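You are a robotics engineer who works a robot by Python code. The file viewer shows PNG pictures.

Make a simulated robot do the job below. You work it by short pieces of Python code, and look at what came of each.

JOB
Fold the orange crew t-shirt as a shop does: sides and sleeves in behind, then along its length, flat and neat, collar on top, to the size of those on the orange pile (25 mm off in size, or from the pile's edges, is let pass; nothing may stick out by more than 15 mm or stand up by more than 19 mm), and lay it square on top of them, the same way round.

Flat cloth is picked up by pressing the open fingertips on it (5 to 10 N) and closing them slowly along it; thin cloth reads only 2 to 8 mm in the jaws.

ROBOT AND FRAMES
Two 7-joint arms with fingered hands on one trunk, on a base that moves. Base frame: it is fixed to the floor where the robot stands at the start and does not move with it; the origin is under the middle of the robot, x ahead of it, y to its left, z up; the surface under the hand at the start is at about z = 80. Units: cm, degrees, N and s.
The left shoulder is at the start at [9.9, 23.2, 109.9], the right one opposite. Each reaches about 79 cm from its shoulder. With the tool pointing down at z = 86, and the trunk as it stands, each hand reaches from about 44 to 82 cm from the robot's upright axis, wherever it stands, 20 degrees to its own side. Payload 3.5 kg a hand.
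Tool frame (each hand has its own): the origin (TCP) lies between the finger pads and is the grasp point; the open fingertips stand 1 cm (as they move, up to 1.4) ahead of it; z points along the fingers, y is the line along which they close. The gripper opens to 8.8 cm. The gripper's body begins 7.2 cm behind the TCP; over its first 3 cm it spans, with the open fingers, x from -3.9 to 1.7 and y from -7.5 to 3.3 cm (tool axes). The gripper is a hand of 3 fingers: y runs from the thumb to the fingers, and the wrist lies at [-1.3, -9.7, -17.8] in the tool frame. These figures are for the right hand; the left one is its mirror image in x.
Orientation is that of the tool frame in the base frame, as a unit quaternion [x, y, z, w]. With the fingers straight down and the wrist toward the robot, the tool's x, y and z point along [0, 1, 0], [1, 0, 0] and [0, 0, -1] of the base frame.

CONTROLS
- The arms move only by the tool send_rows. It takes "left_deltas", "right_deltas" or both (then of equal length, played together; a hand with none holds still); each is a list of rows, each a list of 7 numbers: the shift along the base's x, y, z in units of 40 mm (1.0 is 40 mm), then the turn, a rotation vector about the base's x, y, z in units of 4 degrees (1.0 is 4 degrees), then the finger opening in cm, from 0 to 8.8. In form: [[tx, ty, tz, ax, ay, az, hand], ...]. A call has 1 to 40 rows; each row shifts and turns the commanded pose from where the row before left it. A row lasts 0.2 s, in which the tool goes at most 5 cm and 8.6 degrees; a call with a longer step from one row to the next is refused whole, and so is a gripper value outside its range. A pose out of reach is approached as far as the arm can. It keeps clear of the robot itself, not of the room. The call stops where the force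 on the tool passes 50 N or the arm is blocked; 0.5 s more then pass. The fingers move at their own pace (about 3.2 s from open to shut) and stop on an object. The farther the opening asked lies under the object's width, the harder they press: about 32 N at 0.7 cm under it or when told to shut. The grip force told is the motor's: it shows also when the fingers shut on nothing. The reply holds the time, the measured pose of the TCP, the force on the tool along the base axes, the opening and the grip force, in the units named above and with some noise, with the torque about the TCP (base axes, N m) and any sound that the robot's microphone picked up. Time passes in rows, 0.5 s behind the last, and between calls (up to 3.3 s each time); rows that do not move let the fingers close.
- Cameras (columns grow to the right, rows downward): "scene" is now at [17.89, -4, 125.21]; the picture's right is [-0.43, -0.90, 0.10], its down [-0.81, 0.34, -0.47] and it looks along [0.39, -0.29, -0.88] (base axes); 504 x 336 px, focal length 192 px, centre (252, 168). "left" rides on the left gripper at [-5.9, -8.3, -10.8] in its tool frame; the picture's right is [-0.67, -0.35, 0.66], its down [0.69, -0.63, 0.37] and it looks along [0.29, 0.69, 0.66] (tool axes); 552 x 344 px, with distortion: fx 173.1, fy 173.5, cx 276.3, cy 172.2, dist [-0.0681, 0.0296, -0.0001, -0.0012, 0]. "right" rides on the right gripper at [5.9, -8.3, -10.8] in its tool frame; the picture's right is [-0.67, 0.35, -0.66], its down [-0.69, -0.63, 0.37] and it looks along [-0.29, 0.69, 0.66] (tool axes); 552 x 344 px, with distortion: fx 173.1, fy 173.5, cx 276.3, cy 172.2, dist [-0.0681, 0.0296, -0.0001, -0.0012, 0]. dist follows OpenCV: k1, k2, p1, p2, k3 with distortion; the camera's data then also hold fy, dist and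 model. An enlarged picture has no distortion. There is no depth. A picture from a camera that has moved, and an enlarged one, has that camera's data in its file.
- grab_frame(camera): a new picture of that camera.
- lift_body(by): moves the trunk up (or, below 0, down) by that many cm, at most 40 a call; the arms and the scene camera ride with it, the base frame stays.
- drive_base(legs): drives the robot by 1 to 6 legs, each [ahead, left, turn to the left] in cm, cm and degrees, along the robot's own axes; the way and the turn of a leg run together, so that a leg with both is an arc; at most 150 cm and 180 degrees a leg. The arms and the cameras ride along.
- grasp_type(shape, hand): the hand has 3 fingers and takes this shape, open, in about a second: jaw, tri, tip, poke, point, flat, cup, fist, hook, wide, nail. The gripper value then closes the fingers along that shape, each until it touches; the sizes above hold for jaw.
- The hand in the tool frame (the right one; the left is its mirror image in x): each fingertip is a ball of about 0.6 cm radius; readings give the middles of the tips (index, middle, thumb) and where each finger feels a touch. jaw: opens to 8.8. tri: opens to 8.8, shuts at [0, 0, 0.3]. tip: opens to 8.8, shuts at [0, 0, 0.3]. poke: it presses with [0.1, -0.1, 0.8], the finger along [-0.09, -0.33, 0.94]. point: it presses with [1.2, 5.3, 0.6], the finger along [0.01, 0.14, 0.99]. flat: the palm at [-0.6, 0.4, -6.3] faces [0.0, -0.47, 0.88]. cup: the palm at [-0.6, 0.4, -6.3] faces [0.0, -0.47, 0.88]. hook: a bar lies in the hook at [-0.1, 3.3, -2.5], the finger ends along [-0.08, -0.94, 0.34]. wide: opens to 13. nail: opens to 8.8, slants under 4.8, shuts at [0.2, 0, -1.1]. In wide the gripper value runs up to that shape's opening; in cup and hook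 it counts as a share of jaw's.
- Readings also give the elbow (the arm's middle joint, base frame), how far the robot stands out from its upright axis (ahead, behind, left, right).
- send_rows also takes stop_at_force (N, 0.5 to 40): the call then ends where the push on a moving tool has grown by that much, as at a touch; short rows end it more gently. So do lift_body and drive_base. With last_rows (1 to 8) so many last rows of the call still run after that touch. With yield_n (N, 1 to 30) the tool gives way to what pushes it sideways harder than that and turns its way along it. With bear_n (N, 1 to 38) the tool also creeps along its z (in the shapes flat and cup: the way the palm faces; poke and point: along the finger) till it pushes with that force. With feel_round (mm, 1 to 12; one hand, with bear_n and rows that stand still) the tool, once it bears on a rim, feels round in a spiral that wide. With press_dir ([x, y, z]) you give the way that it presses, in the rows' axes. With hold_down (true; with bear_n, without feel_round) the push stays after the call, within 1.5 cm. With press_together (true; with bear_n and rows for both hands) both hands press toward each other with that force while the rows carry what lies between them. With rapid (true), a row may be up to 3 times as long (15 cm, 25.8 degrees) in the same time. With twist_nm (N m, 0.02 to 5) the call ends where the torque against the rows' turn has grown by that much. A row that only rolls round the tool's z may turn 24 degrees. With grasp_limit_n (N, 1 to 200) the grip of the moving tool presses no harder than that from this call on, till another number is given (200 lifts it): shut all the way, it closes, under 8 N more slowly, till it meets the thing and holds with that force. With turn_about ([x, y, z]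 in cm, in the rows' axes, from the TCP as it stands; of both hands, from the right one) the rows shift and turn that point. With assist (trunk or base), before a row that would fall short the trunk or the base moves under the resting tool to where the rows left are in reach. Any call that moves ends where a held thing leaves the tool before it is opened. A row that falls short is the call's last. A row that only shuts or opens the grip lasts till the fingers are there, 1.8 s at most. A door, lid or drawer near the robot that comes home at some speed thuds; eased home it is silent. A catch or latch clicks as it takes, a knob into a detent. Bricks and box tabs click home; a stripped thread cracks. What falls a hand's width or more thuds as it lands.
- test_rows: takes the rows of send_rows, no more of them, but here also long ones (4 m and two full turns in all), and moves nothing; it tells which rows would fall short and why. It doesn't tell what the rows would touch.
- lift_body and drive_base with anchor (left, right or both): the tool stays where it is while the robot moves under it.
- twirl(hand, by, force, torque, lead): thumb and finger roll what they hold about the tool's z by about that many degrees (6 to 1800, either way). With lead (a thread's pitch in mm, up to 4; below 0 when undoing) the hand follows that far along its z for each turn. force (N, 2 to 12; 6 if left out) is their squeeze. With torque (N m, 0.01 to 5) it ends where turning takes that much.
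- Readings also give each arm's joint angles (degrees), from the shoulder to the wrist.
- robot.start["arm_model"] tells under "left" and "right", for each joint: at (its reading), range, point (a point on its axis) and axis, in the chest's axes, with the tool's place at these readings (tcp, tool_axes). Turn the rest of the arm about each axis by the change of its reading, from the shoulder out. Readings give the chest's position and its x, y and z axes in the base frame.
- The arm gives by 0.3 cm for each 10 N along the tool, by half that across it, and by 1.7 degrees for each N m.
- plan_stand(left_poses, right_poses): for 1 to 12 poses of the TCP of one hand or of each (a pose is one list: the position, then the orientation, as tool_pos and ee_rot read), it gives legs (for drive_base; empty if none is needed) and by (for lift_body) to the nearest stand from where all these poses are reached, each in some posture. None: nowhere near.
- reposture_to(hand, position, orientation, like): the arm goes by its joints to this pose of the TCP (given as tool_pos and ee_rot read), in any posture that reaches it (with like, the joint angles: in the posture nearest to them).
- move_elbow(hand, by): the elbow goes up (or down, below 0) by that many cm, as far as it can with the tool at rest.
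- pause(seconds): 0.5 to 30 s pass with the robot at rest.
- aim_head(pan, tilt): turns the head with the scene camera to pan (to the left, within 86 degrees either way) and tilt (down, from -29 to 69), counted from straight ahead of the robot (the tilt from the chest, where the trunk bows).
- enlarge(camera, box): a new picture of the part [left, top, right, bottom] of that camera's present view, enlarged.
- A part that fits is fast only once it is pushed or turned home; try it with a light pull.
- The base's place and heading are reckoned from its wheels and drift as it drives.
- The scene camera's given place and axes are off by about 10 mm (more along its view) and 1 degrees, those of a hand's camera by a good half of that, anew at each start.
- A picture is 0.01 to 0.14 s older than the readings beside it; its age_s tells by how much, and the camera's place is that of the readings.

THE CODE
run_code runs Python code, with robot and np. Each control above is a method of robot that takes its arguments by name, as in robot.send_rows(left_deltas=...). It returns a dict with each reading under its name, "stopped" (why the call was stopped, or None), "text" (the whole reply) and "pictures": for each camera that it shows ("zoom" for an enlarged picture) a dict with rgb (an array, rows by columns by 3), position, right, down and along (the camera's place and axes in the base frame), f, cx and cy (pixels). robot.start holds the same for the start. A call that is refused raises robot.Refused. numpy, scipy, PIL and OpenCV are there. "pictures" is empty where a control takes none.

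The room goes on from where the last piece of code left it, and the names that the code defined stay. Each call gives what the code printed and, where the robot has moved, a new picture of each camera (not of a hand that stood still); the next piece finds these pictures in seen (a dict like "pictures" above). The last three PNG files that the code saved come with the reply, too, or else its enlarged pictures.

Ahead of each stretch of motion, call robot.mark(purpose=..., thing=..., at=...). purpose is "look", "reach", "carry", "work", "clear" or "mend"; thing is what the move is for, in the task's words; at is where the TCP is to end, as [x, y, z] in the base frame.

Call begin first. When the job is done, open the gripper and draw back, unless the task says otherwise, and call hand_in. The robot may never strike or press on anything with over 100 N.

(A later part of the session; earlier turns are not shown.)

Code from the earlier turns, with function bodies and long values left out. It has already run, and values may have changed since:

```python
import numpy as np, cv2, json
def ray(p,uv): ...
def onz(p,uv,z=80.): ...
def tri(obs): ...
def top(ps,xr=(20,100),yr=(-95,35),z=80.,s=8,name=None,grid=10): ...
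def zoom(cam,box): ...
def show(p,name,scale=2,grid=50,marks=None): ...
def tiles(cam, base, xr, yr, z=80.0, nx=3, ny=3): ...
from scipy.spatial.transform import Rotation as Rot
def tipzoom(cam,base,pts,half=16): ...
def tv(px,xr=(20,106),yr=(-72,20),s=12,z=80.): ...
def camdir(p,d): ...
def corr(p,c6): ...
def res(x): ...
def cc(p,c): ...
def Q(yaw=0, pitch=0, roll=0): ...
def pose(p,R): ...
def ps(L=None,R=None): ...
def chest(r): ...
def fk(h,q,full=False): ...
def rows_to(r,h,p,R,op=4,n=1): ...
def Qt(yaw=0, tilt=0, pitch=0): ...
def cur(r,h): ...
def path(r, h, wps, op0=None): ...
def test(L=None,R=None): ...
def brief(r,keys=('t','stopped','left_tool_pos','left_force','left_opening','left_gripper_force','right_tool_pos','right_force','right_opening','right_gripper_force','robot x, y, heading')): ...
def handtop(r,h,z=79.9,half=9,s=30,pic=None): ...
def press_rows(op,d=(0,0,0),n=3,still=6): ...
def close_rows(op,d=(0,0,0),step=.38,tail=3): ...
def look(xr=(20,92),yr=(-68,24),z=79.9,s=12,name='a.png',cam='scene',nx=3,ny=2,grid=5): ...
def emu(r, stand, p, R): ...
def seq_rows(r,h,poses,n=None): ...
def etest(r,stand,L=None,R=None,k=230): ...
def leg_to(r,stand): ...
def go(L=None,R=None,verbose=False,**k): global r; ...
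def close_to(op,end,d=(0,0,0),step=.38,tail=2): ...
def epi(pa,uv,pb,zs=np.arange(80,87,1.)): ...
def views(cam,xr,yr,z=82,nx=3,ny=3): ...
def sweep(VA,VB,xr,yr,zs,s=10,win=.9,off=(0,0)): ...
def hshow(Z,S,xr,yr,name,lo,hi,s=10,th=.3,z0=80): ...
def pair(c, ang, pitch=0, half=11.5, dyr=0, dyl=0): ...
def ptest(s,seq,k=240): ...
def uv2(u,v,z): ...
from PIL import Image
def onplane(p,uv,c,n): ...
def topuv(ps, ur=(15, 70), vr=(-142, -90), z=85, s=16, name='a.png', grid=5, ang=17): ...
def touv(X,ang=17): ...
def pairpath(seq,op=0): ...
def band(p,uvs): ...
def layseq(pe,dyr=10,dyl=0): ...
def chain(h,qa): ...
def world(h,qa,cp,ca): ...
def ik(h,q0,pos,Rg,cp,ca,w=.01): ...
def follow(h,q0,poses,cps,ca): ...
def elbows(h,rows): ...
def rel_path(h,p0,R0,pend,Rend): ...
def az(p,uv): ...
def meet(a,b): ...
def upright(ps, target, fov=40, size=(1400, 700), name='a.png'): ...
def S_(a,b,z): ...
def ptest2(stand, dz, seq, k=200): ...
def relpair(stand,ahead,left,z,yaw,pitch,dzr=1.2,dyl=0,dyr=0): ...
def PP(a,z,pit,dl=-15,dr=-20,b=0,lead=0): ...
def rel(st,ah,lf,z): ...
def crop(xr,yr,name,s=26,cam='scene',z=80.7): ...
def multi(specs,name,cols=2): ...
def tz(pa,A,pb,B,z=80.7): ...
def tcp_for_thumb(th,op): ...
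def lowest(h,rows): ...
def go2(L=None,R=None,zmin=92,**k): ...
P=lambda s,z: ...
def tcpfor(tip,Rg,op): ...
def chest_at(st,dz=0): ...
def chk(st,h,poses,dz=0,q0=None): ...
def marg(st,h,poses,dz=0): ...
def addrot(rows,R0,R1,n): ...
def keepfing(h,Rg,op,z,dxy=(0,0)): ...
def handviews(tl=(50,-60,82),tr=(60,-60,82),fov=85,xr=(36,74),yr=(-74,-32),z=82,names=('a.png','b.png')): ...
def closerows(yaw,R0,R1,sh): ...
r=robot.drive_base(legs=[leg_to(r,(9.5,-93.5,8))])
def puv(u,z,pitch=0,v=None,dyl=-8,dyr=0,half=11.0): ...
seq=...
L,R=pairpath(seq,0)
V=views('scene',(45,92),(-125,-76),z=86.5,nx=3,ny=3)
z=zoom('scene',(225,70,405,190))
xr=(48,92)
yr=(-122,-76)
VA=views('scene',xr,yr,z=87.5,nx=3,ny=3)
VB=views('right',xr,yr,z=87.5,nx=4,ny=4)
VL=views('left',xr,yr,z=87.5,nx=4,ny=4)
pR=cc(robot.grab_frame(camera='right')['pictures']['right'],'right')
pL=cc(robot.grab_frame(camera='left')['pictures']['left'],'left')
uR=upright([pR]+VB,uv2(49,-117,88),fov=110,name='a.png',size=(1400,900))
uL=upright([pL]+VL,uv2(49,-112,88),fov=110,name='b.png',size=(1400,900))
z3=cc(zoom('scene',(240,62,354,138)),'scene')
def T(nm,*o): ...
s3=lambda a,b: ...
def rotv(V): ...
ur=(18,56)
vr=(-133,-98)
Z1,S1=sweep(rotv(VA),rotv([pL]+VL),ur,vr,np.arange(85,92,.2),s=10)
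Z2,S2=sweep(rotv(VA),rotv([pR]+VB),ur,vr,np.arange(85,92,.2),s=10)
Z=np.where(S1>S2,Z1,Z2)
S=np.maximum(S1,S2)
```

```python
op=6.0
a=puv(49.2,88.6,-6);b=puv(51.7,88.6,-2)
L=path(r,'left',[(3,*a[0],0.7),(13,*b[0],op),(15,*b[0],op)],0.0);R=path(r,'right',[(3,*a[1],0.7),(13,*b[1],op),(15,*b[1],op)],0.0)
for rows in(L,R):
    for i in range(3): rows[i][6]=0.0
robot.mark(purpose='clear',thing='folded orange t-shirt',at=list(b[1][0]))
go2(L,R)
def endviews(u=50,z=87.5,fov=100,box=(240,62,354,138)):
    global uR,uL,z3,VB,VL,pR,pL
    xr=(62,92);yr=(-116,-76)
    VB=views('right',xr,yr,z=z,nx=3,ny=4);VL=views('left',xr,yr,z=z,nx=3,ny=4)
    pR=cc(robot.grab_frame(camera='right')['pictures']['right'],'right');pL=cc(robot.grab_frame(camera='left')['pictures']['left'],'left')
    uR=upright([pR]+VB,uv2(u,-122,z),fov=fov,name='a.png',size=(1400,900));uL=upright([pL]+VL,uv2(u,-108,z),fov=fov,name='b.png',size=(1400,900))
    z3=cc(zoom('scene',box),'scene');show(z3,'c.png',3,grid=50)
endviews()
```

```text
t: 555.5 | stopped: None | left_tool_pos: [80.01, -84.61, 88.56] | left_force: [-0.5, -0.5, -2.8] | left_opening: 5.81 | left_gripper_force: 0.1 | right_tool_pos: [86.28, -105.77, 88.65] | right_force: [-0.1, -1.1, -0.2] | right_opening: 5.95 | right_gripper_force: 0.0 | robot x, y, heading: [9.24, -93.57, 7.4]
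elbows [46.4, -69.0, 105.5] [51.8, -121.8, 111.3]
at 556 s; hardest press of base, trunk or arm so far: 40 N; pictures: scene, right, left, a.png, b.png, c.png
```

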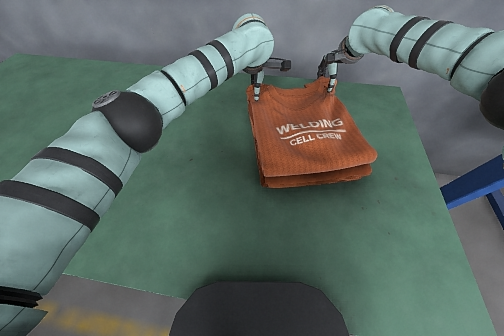

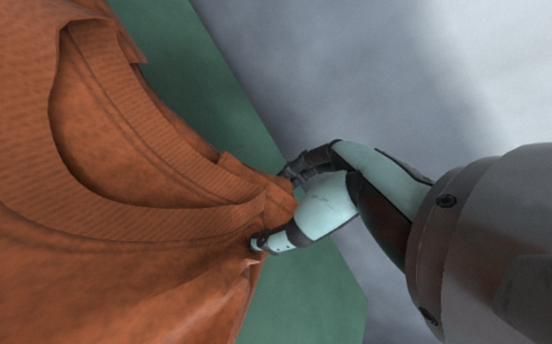

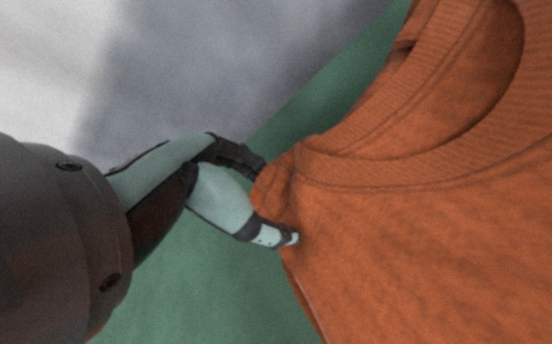

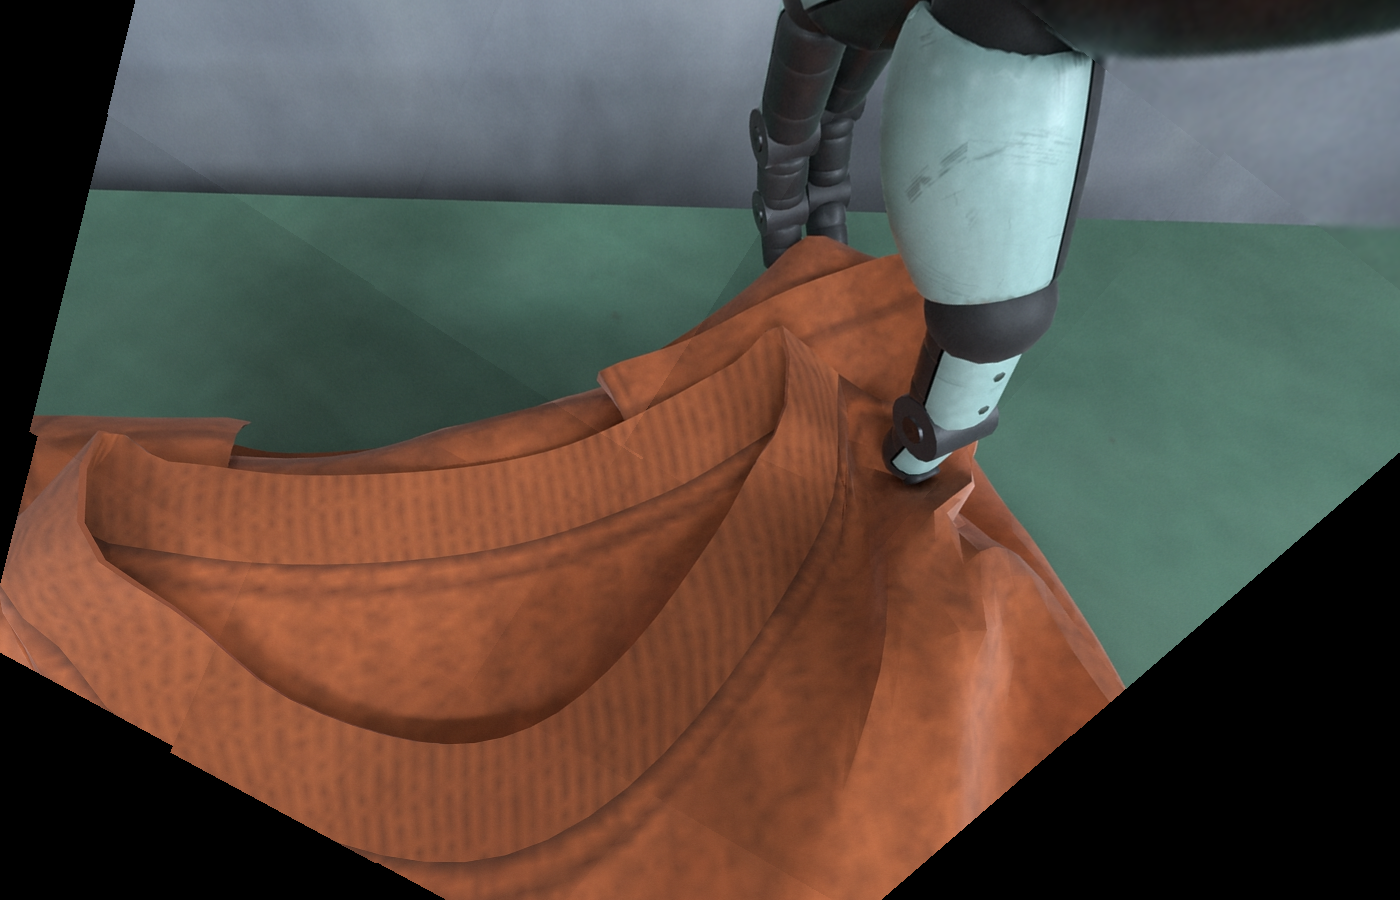

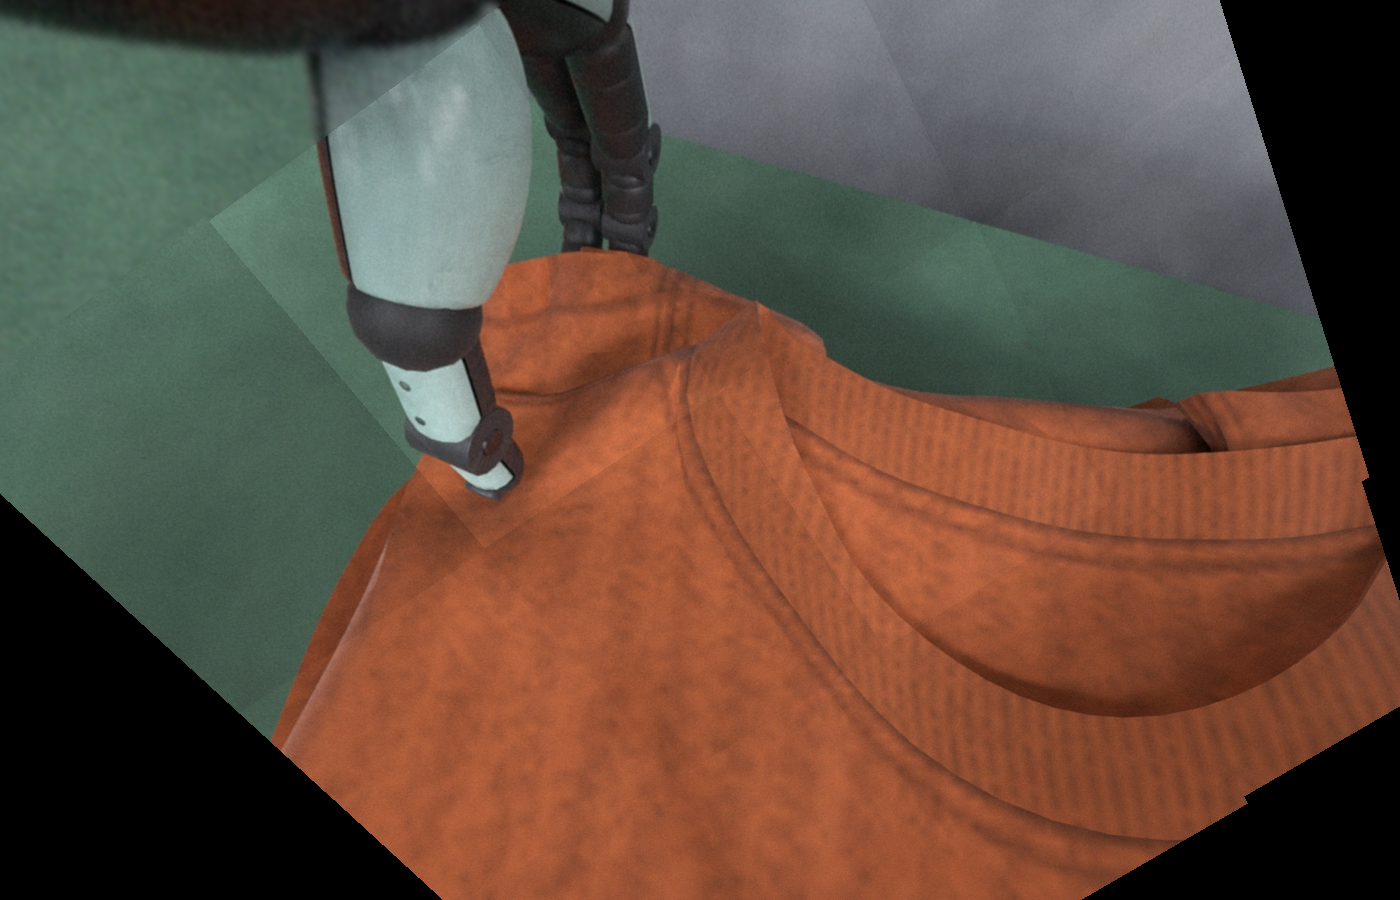

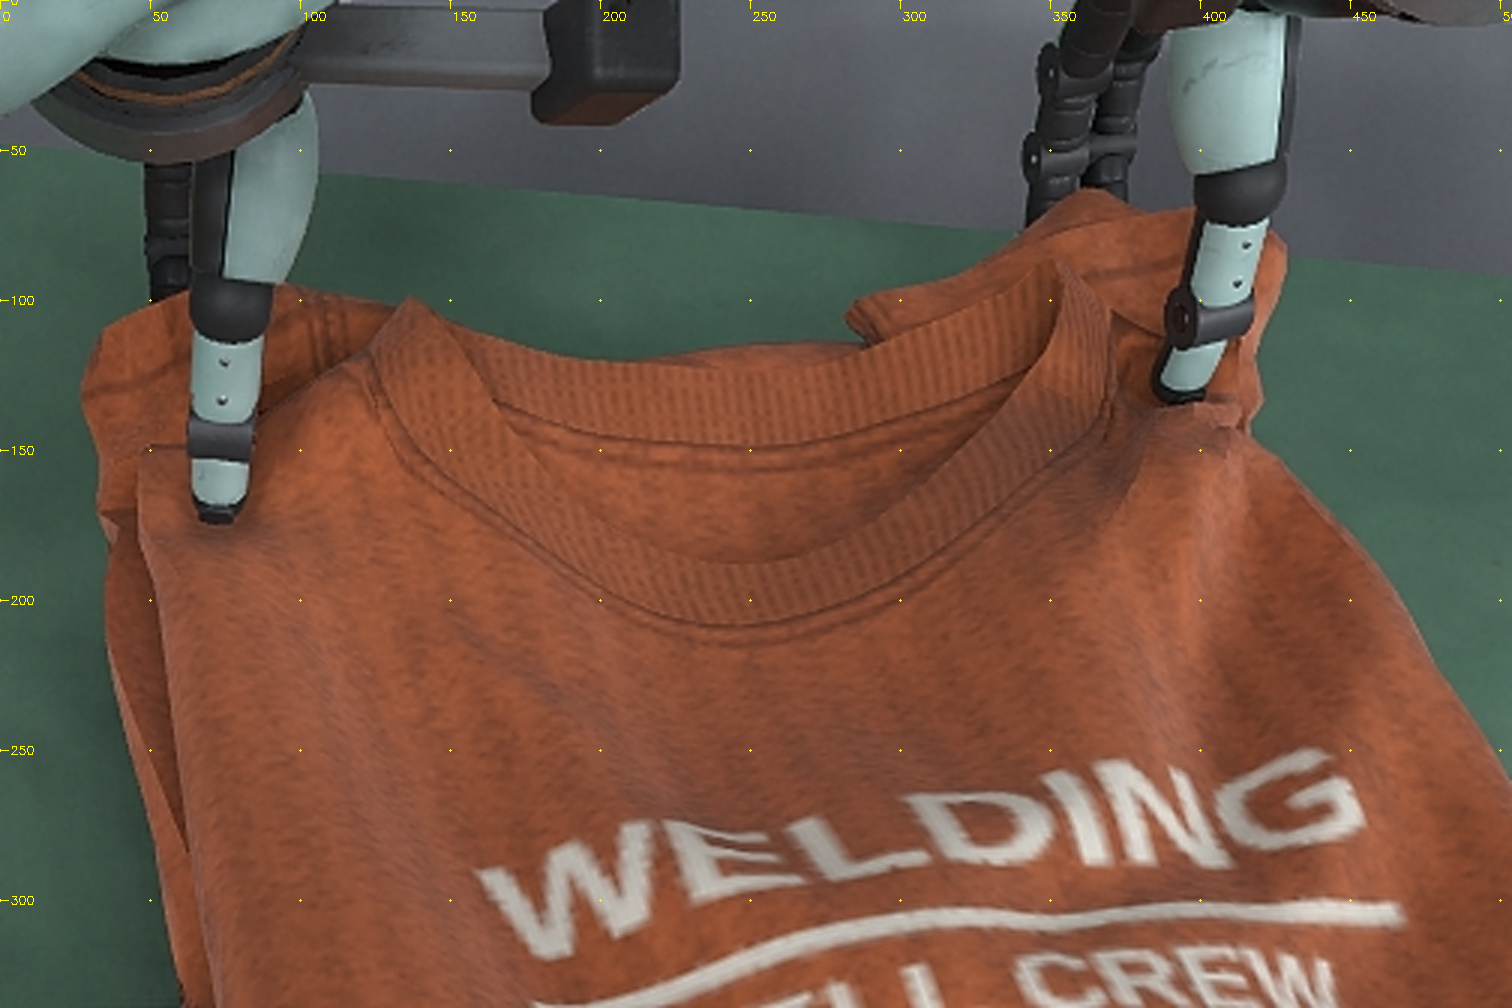

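```python
s3=lambda a,b:(z3,(a/3,b/3))
T('L tip',s3(409,297),(uL,(757,302)),(uR,(100,433)))
T('L rib/seam',s3(372,350),(uL,(695,347)))
T('R tip',s3(1057,260),(uR,(783,327)))
T('R rib/seam',s3(1110,312),(uR,(840,374)))
T('hem L seam',s3(322,296),(uL,(678,272)))
T('hem R flap corner',s3(855,300),(uR,(600,372)))
T('hem R top',s3(1092,189),(uR,(818,237)))
T('R shoulder kink',s3(1242,405),(uR,(973,483)))
for z in(87,88,89): print(z,'L sh corner',touv(onz(z3,(140/3,447/3),z)).round(1),'L sh edge',touv(onz(uL,(540,398),z)).round(1),touv(onz(z3,(260/3,412/3),z)).round(1),'back neck',touv(onz(z3,(720/3,367/3),z)).round(1),touv(onz(uL,(1150,453),z)).round(1),touv(onz(uR,(330,474),z)).round(1))
for h in('left','right'):
    p,Rg=cur(r,h);print(h,[touv(p+Rg.apply(t)).round(1) for t in r[h+'_fingertips']])
ur=(36,58);vr=(-133,-98)
VA=views('scene',(62,92),(-116,-76),z=87.5,nx=3,ny=3)
Z1,S1=sweep(rotv(VA),rotv([pL]+VL),ur,vr,np.arange(85,92,.2),s=14,win=.7)
Z2,S2=sweep(rotv(VA),rotv([pR]+VB),ur,vr,np.arange(85,92,.2),s=14,win=.7)
Z=np.where(S1>S2,Z1,Z2);S=np.maximum(S1,S2);hshow(Z,S,ur,vr,'a.png',85,92,z0=85.3,s=14)
topuv([pL]+VL,ur=ur,vr=vr,z=88,s=28,name='b.png');topuv([pR]+VB,ur=ur,vr=vr,z=88,s=28,name='c.png')
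```

```text
L tip [  53.2 -109.2   89.2] [0.16, 0.21, 0.05]
L rib/seam [  51.3 -107.8   89.5] [0.23, 0.23]
R tip [  51.8 -124.7   89.2] [0.06, 0.06]
R rib/seam [  50.5 -125.8   88.5] [0.03, 0.03]
hem L seam [  53.3 -107.1   89.6] [0.27, 0.27]
hem R flap corner [  52.3 -120.1   88.4] [0.05, 0.05]
hem R top [  54.9 -126.9   88.8] [0.03, 0.03]
R shoulder kink [  47.  -127.7   88.2] [0.08, 0.08]
87 L sh corner [  51.7 -102.6   87. ] L sh edge [  51.4 -103.5   87. ] [  52.5 -105.7   87. ] back neck [  52.2 -117.    87. ] [  51.7 -119.2   87. ] [  52.2 -112.9   87. ]
88 L sh corner [  50.4 -102.4   88. ] L sh edge [  50.7 -104.    88. ] [  51.1 -105.4   88. ] back neck [  50.9 -116.4   88. ] [  50.9 -118.4   88. ] [  51.5 -113.4   88. ]
89 L sh corner [  49.1 -102.2   89. ] L sh edge [  50.  -104.4   89. ] [  49.8 -105.1   89. ] back neck [  49.6 -115.9   89. ] [  50.2 -117.6   89. ] [  50.8 -114.    89. ]
left [array([  55.1, -105.3,   88.1]), array([  55.3, -104. ,   88.1]), array([  48.3, -103.6,   88.5])]
right [array([  55.1, -125.9,   88. ]), array([  55.1, -127.3,   88.2]), array([  48. , -126.4,   88.5])]
at 556 s; hardest press of base, trunk or arm so far: 40 N; pictures: a.png, b.png, c.png
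```

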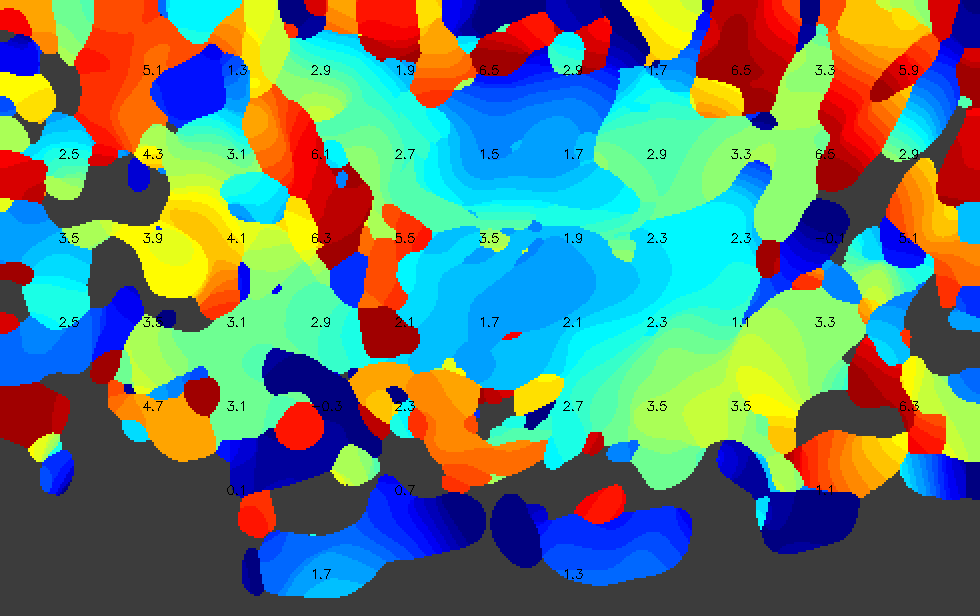

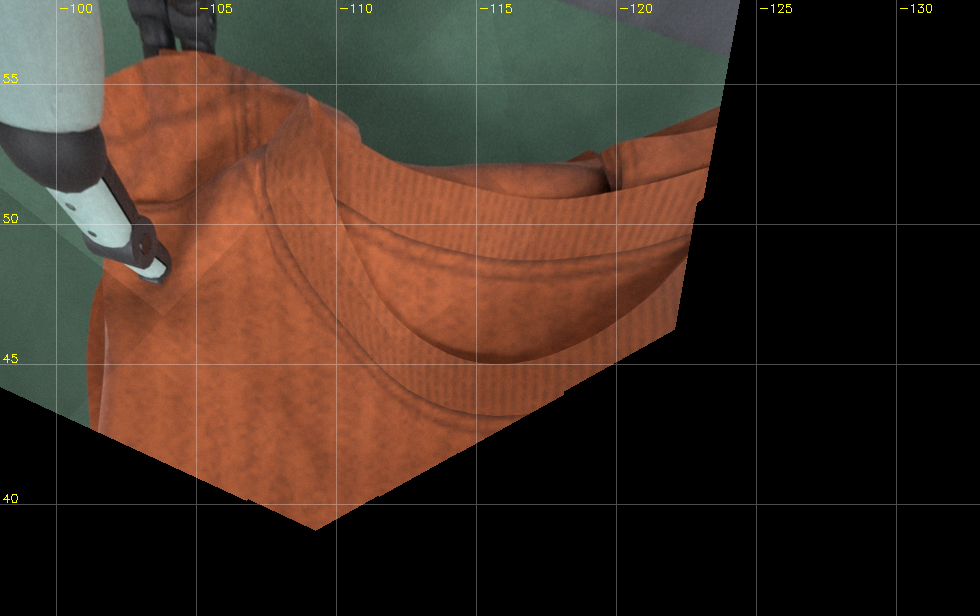

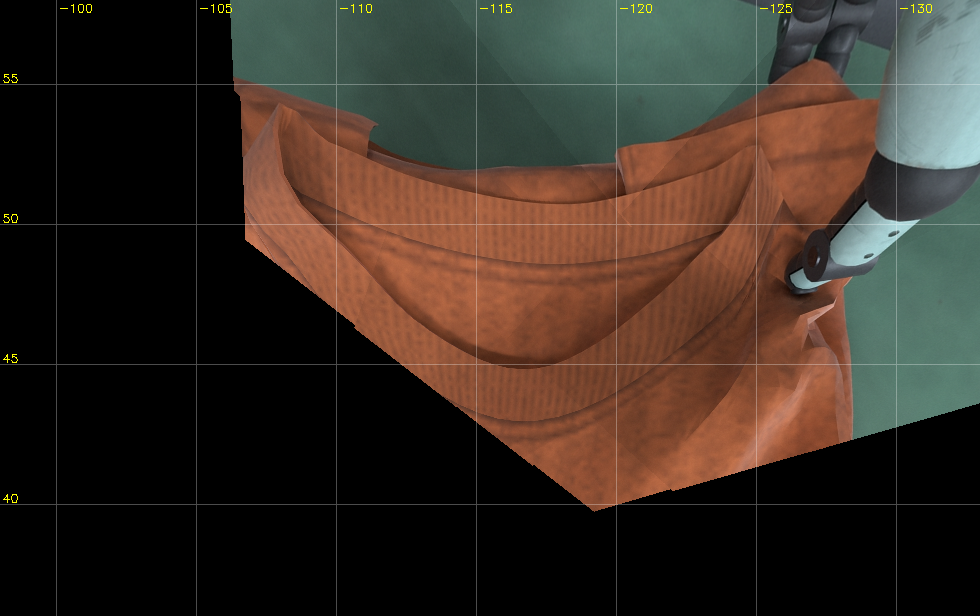

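```python
op=5.4
def hp(u,v,z,pitch=0,dy=0): return np.array(uv2(u,v,z)),Q(17+dy,pitch)
L=path(r,'left',[(6,*hp(53.6,-104.4,88.7,2,-8),8.8),(8,*hp(53.8,-104.5,89.5,3,-8),8.8),(11,*hp(52.8,-105,91.3,2,-7),7.6),(17,*hp(50.7,-106.0,90.3,0,-6),op)],6.0)
R=path(r,'right',[(6,*hp(53.6,-126.3,88.7,2),8.8),(8,*hp(53.8,-126.3,89.5,3),8.8),(11,*hp(52.6,-126,91.3,2),7.6),(17,*hp(50.1,-125.2,90.3,0),op)],6.0)
robot.mark(purpose='reach',thing='shoulders of the orange t-shirt',at=uv2(50.1,-125.2,87.5))
go2(L,R)
endviews()
```

```text
t: 559.4 | stopped: None | left_tool_pos: [79.46, -86.5, 90.29] | left_force: [0.5, 0.7, -1.2] | left_opening: 4.98 | left_gripper_force: 0.1 | right_tool_pos: [84.42, -105.07, 90.24] | right_force: [0.1, -0.9, -0.5] | right_opening: 4.85 | right_gripper_force: 0.1 | robot x, y, heading: [9.24, -93.57, 7.4]
elbows [46.4, -69.6, 106.0] [51.0, -124.2, 113.5]
at 559 s; hardest press of base, trunk or arm so far: 40 N; pictures: scene, right, left, a.png, b.png, c.png
```

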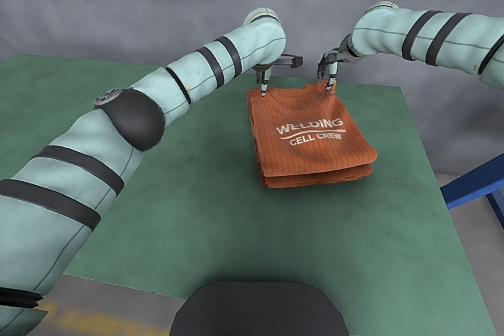

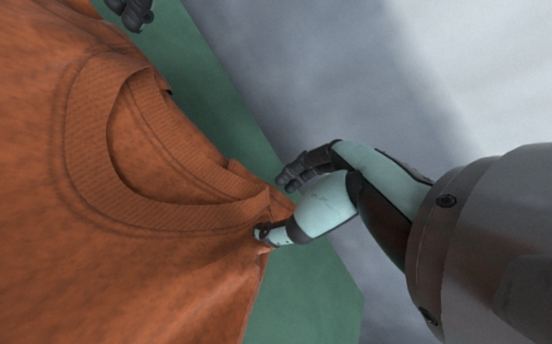

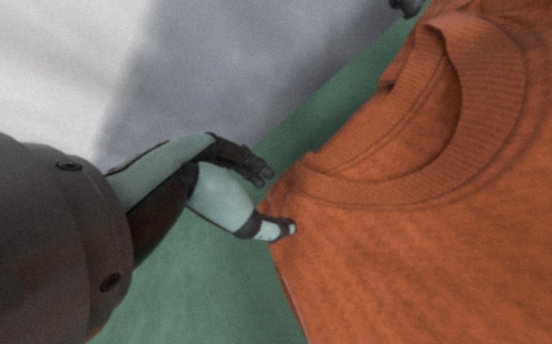

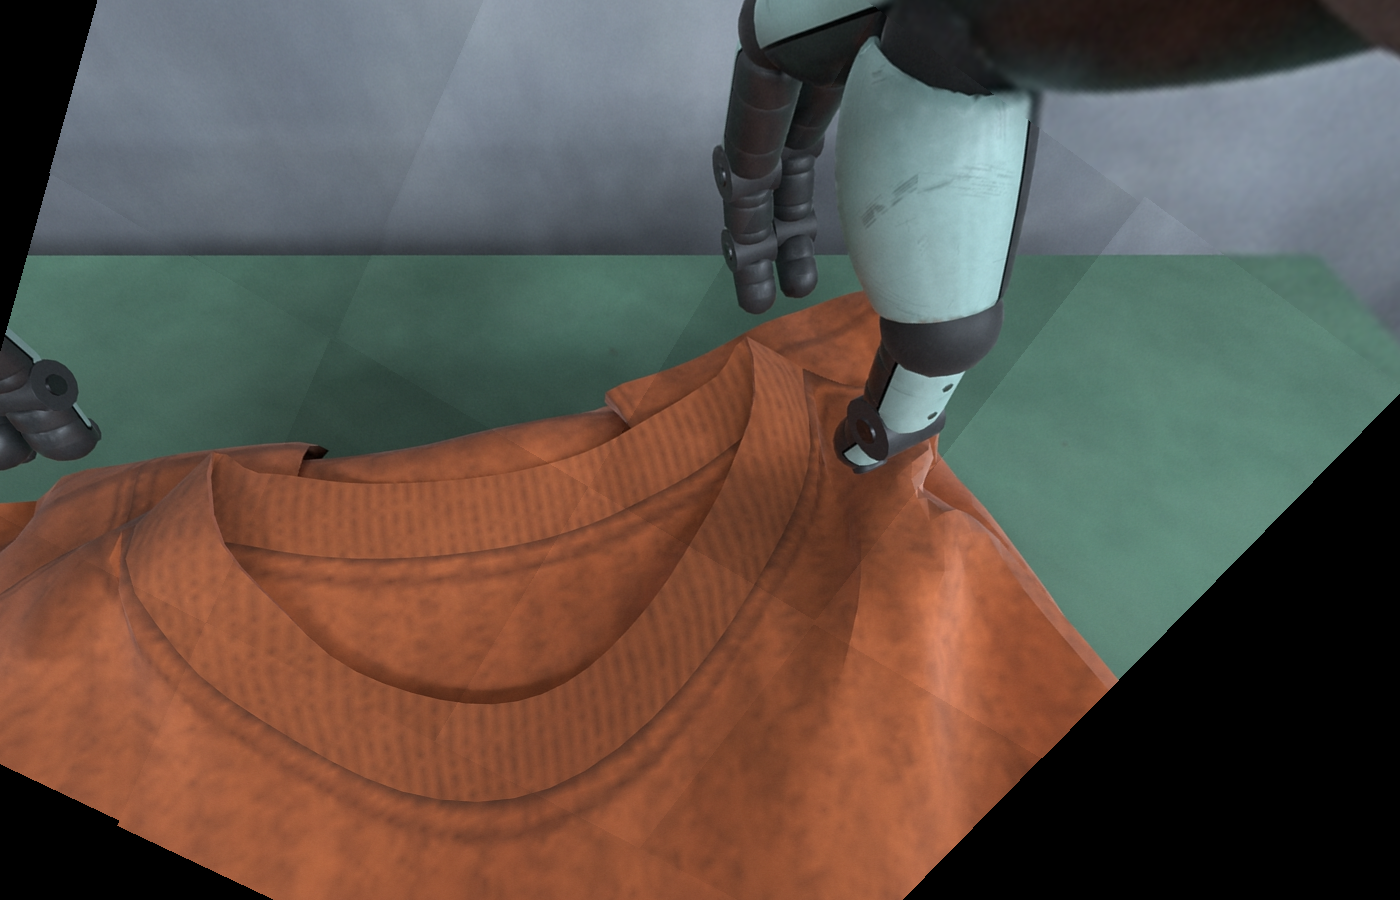

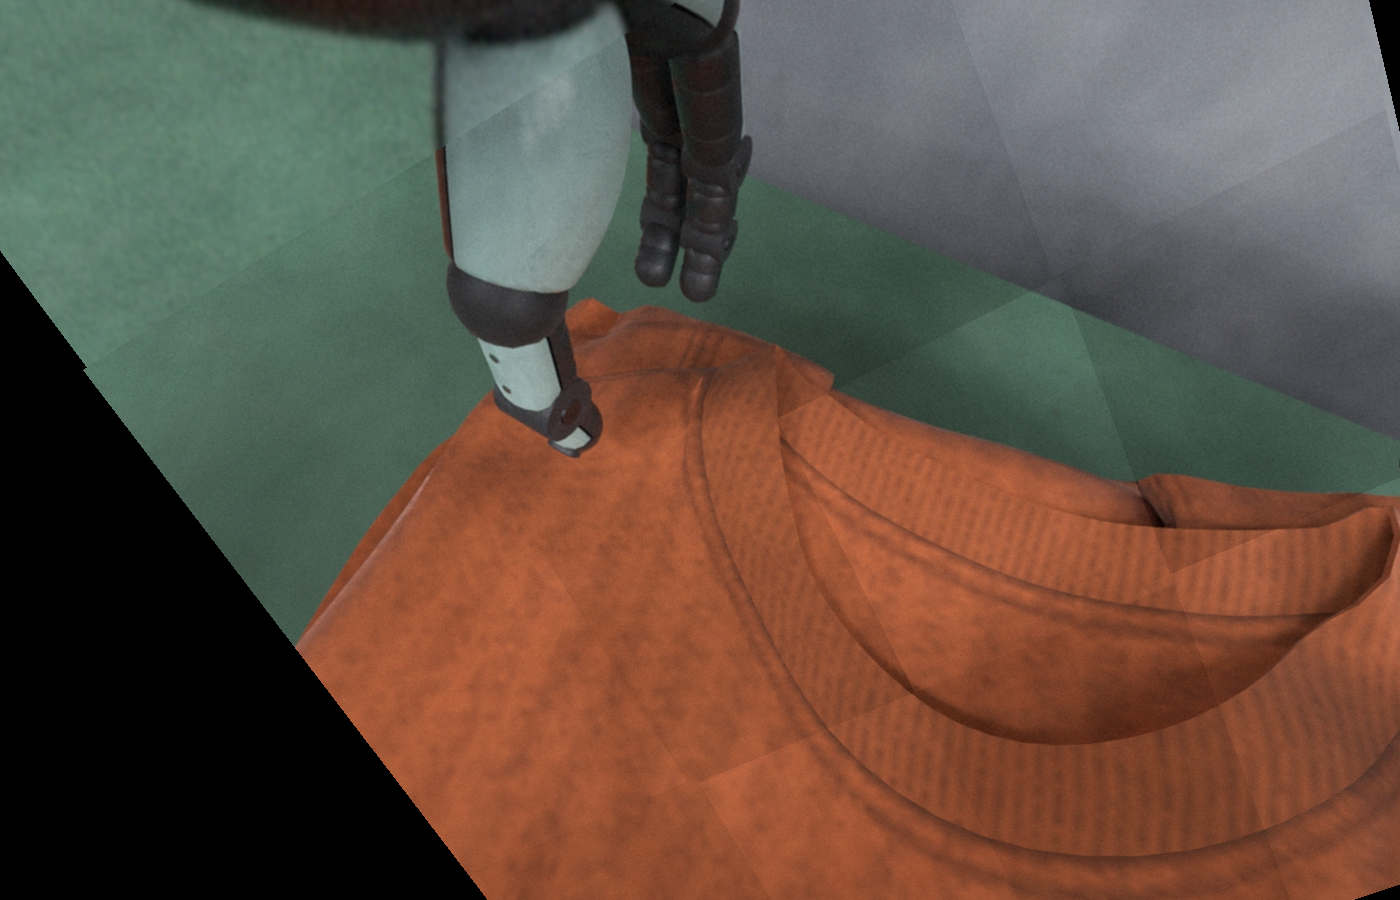

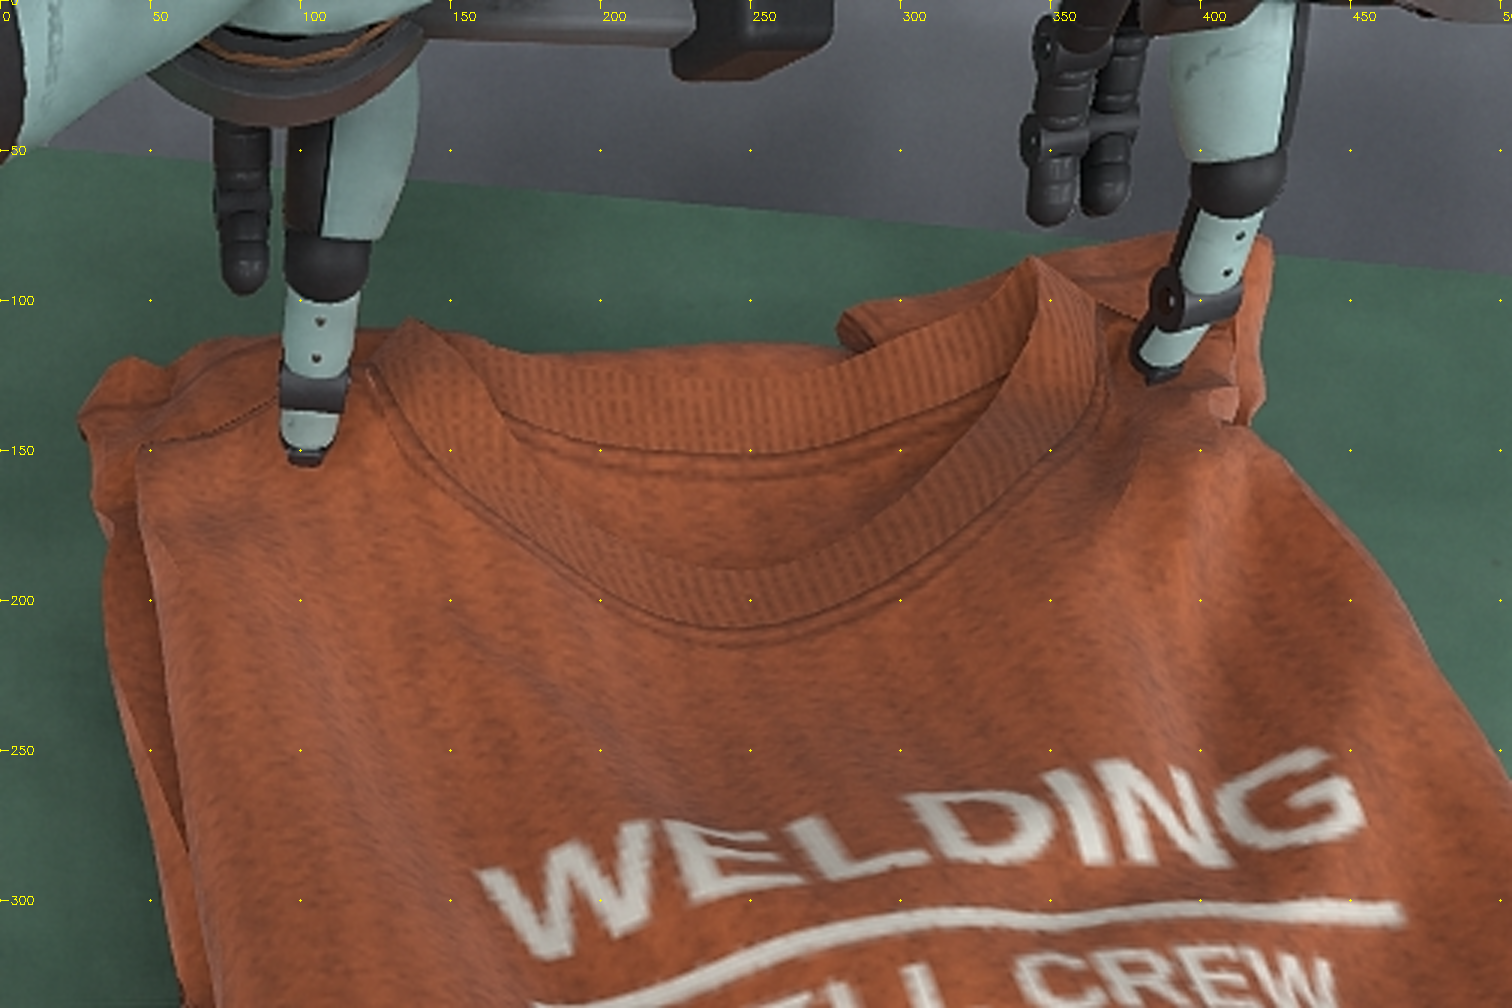

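```python
s3=lambda a,b:(z3,(a/3,b/3))
T('L tip',s3(409,318),(uL,(776,346)),(uR,(213,455)))
T('L rib/seam',s3(371,368),(uL,(702,375)),(uR,(120,535)))
T('R tip',s3(1033,256),(uR,(748,338)),(uL,(1388,508)))
T('R rib/seam',s3(1097,303),(uR,(803,370)))
T('hem L seam edge',(uR,(135,461)),(uL,(712,325)))
T('hem L corner',s3(130,357),(uL,(590,299)))
T('hem L flap end',(uR,(305,446)),(uL,(832,375)))
T('hem R flap corner',s3(846,310),(uR,(610,390)),(uL,(1152,477)))
T('R shoulder kink',s3(1236,388),(uR,(937,437)))
for h in('left','right'):
    p,Rg=cur(r,h);print(h,[touv(p+Rg.apply(t)).round(1) for t in r[h+'_fingertips']])
ur=(42,58);vr=(-132,-99)
Z,S=sweep(rotv([pL]+VL),rotv([pR]+VB),ur,vr,np.arange(84,91,.15),s=20,win=.5)
hshow(Z,S,ur,vr,'a.png',84,91,z0=85.3,s=20)
topuv([pL]+VL,ur=ur,vr=vr,z=87.7,s=40,name='b.png',grid=2);topuv([pR]+VB,ur=ur,vr=vr,z=87.7,s=40,name='c.png',grid=2)
```

```text
L tip [  53.5 -109.3   88.4] [0.12, 0.18, 0.07]
L rib/seam [  51.2 -107.8   88.9] [0.2, 0.28, 0.09]
R tip [  52.9 -124.6   88.5] [0.17, 0.1, 0.09]
R rib/seam [  51.1 -125.7   88.4] [0.08, 0.08]
hem L seam edge [  54.5 -106.9   87.8] [0.0, 0.0]
hem L corner [  54.3 -102.8   87.7] [0.13, 0.13]
hem L flap end [  54.2 -111.    87.1] [0.03, 0.03]
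hem R flap corner [  53.  -120.1   87.5] [0.24, 0.03, 0.21]
R shoulder kink [  47.9 -128.2   88.1] [0.1, 0.1]
left [array([  53.7, -106.8,   89.8]), array([  53.8, -105.4,   89.9]), array([  47.8, -105.6,   90.1])]
right [array([  53.1, -124.6,   89.9]), array([  53.2, -126. ,   90. ]), array([  47.1, -125.1,   89.9])]
at 559 s; hardest press of base, trunk or arm so far: 40 N; pictures: a.png, b.png, c.png
```

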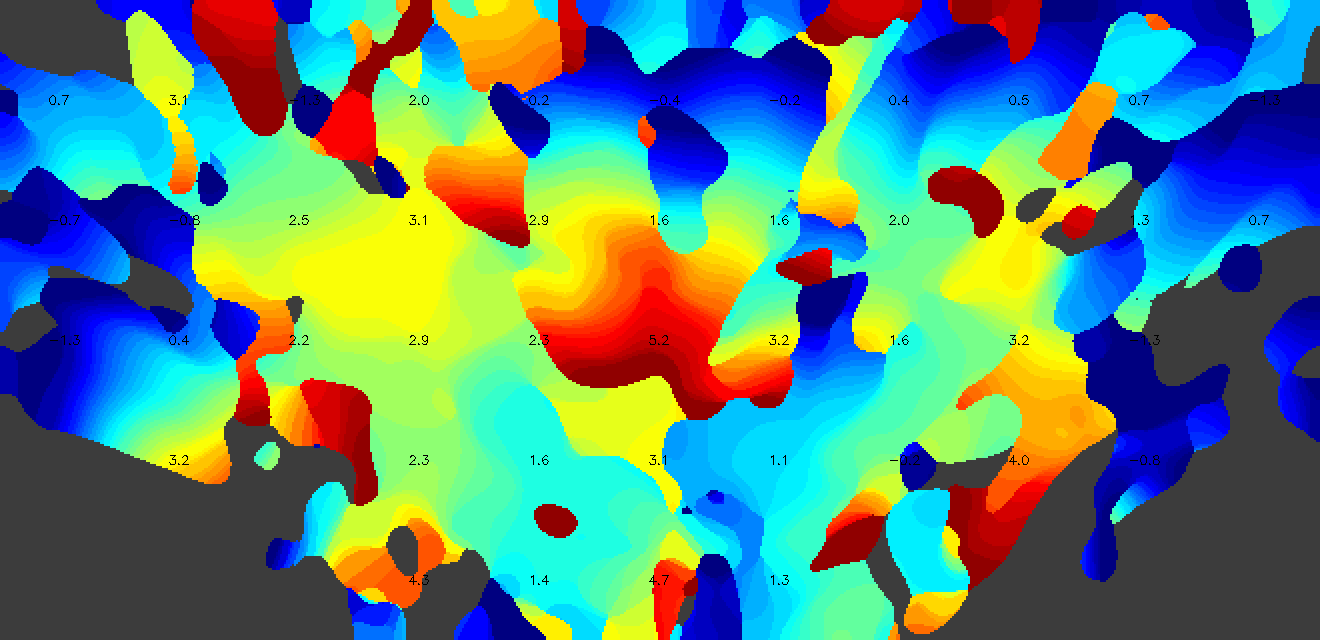

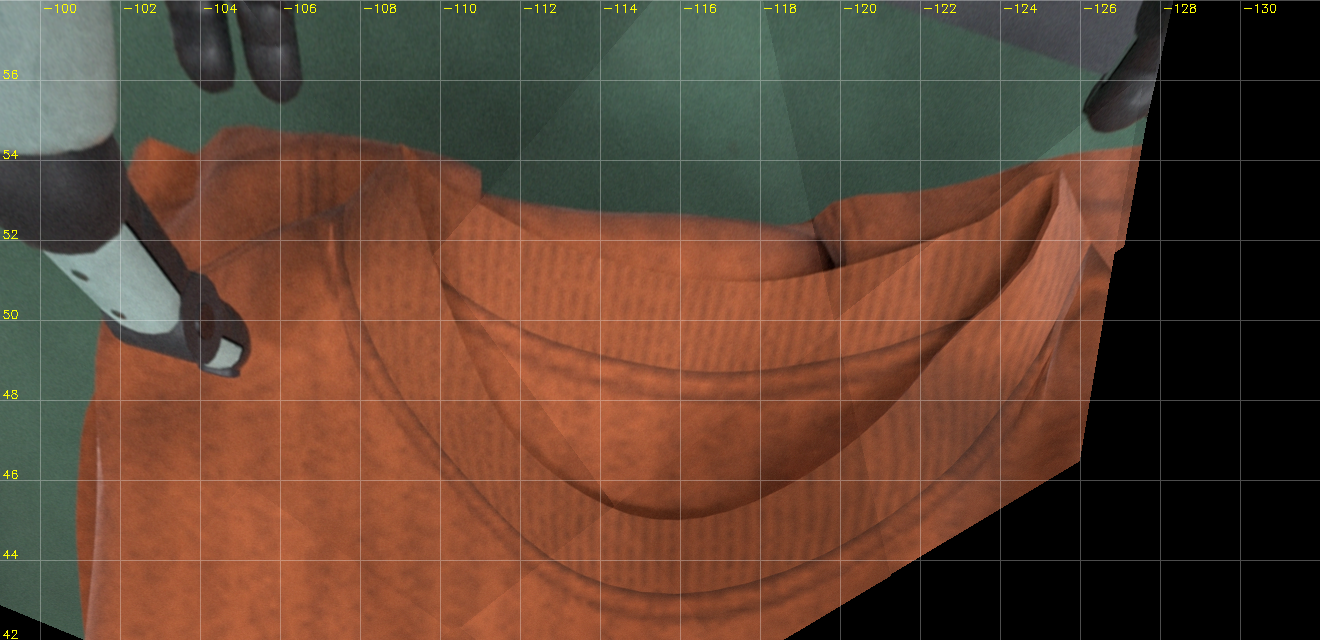

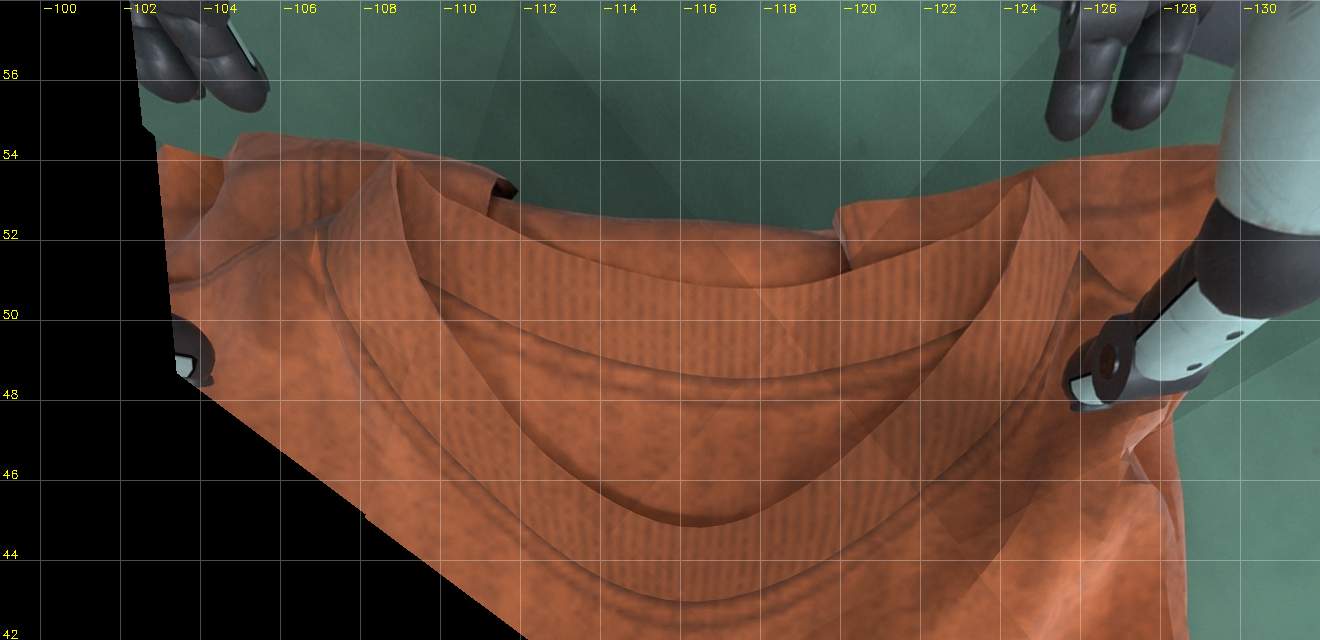

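```python
def thumbpose(u,v,z,pitch,op,dy=0):
    Rg=Q(17+dy,pitch);tz=np.interp(op,[0.4,2,3.8],[.05,.2,.28]);ty=np.interp(op,[0.4,1.2,3.8],[.6,1.1,2.52])
    return np.array(uv2(u,v,z))-Rg.apply([0,-ty,tz]),Rg
op=3.8
TL=(48.2,-105.6,86.85);TR=(47.6,-126.2,86.85)
L=path(r,'left',[(4,*thumbpose(TL[0],TL[1],89.3,6,op,-4),op),(10,*thumbpose(*TL,7,op,-4),op)],5.0)
R=path(r,'right',[(4,*thumbpose(TR[0],TR[1],89.3,6,op),op),(10,*thumbpose(*TR,7,op),op)],4.9)
go2(L,R,grasp_limit_n=12)
for h in('left','right'):
    p,Rg=cur(r,h);print(h,[touv(p+Rg.apply(t)).round(1) for t in r[h+'_fingertips']])
endviews()
```

```text
t: 561.9 | stopped: None | left_tool_pos: [79.22, -86.39, 87.76] | left_force: [-0.1, -0.3, 5.1] | left_opening: 3.79 | left_gripper_force: 0.1 | right_tool_pos: [84.7, -106.04, 87.75] | right_force: [-0.2, -2.1, 6.2] | right_opening: 3.82 | right_gripper_force: 0.0 | robot x, y, heading: [9.24, -93.57, 7.4]
elbows [46.1, -68.2, 104.2] [50.5, -126.0, 112.3]
left [array([  53. , -106.4,   87.8]), array([  53.1, -105. ,   87.8]), array([  48.2, -105.7,   87.2])]
right [array([  52.5, -125.6,   87.8]), array([  52.5, -127.1,   87.8]), array([  47.5, -126.1,   87.3])]
at 562 s; hardest press of base, trunk or arm so far: 40 N; pictures: scene, right, left, a.png, b.png, c.png
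```

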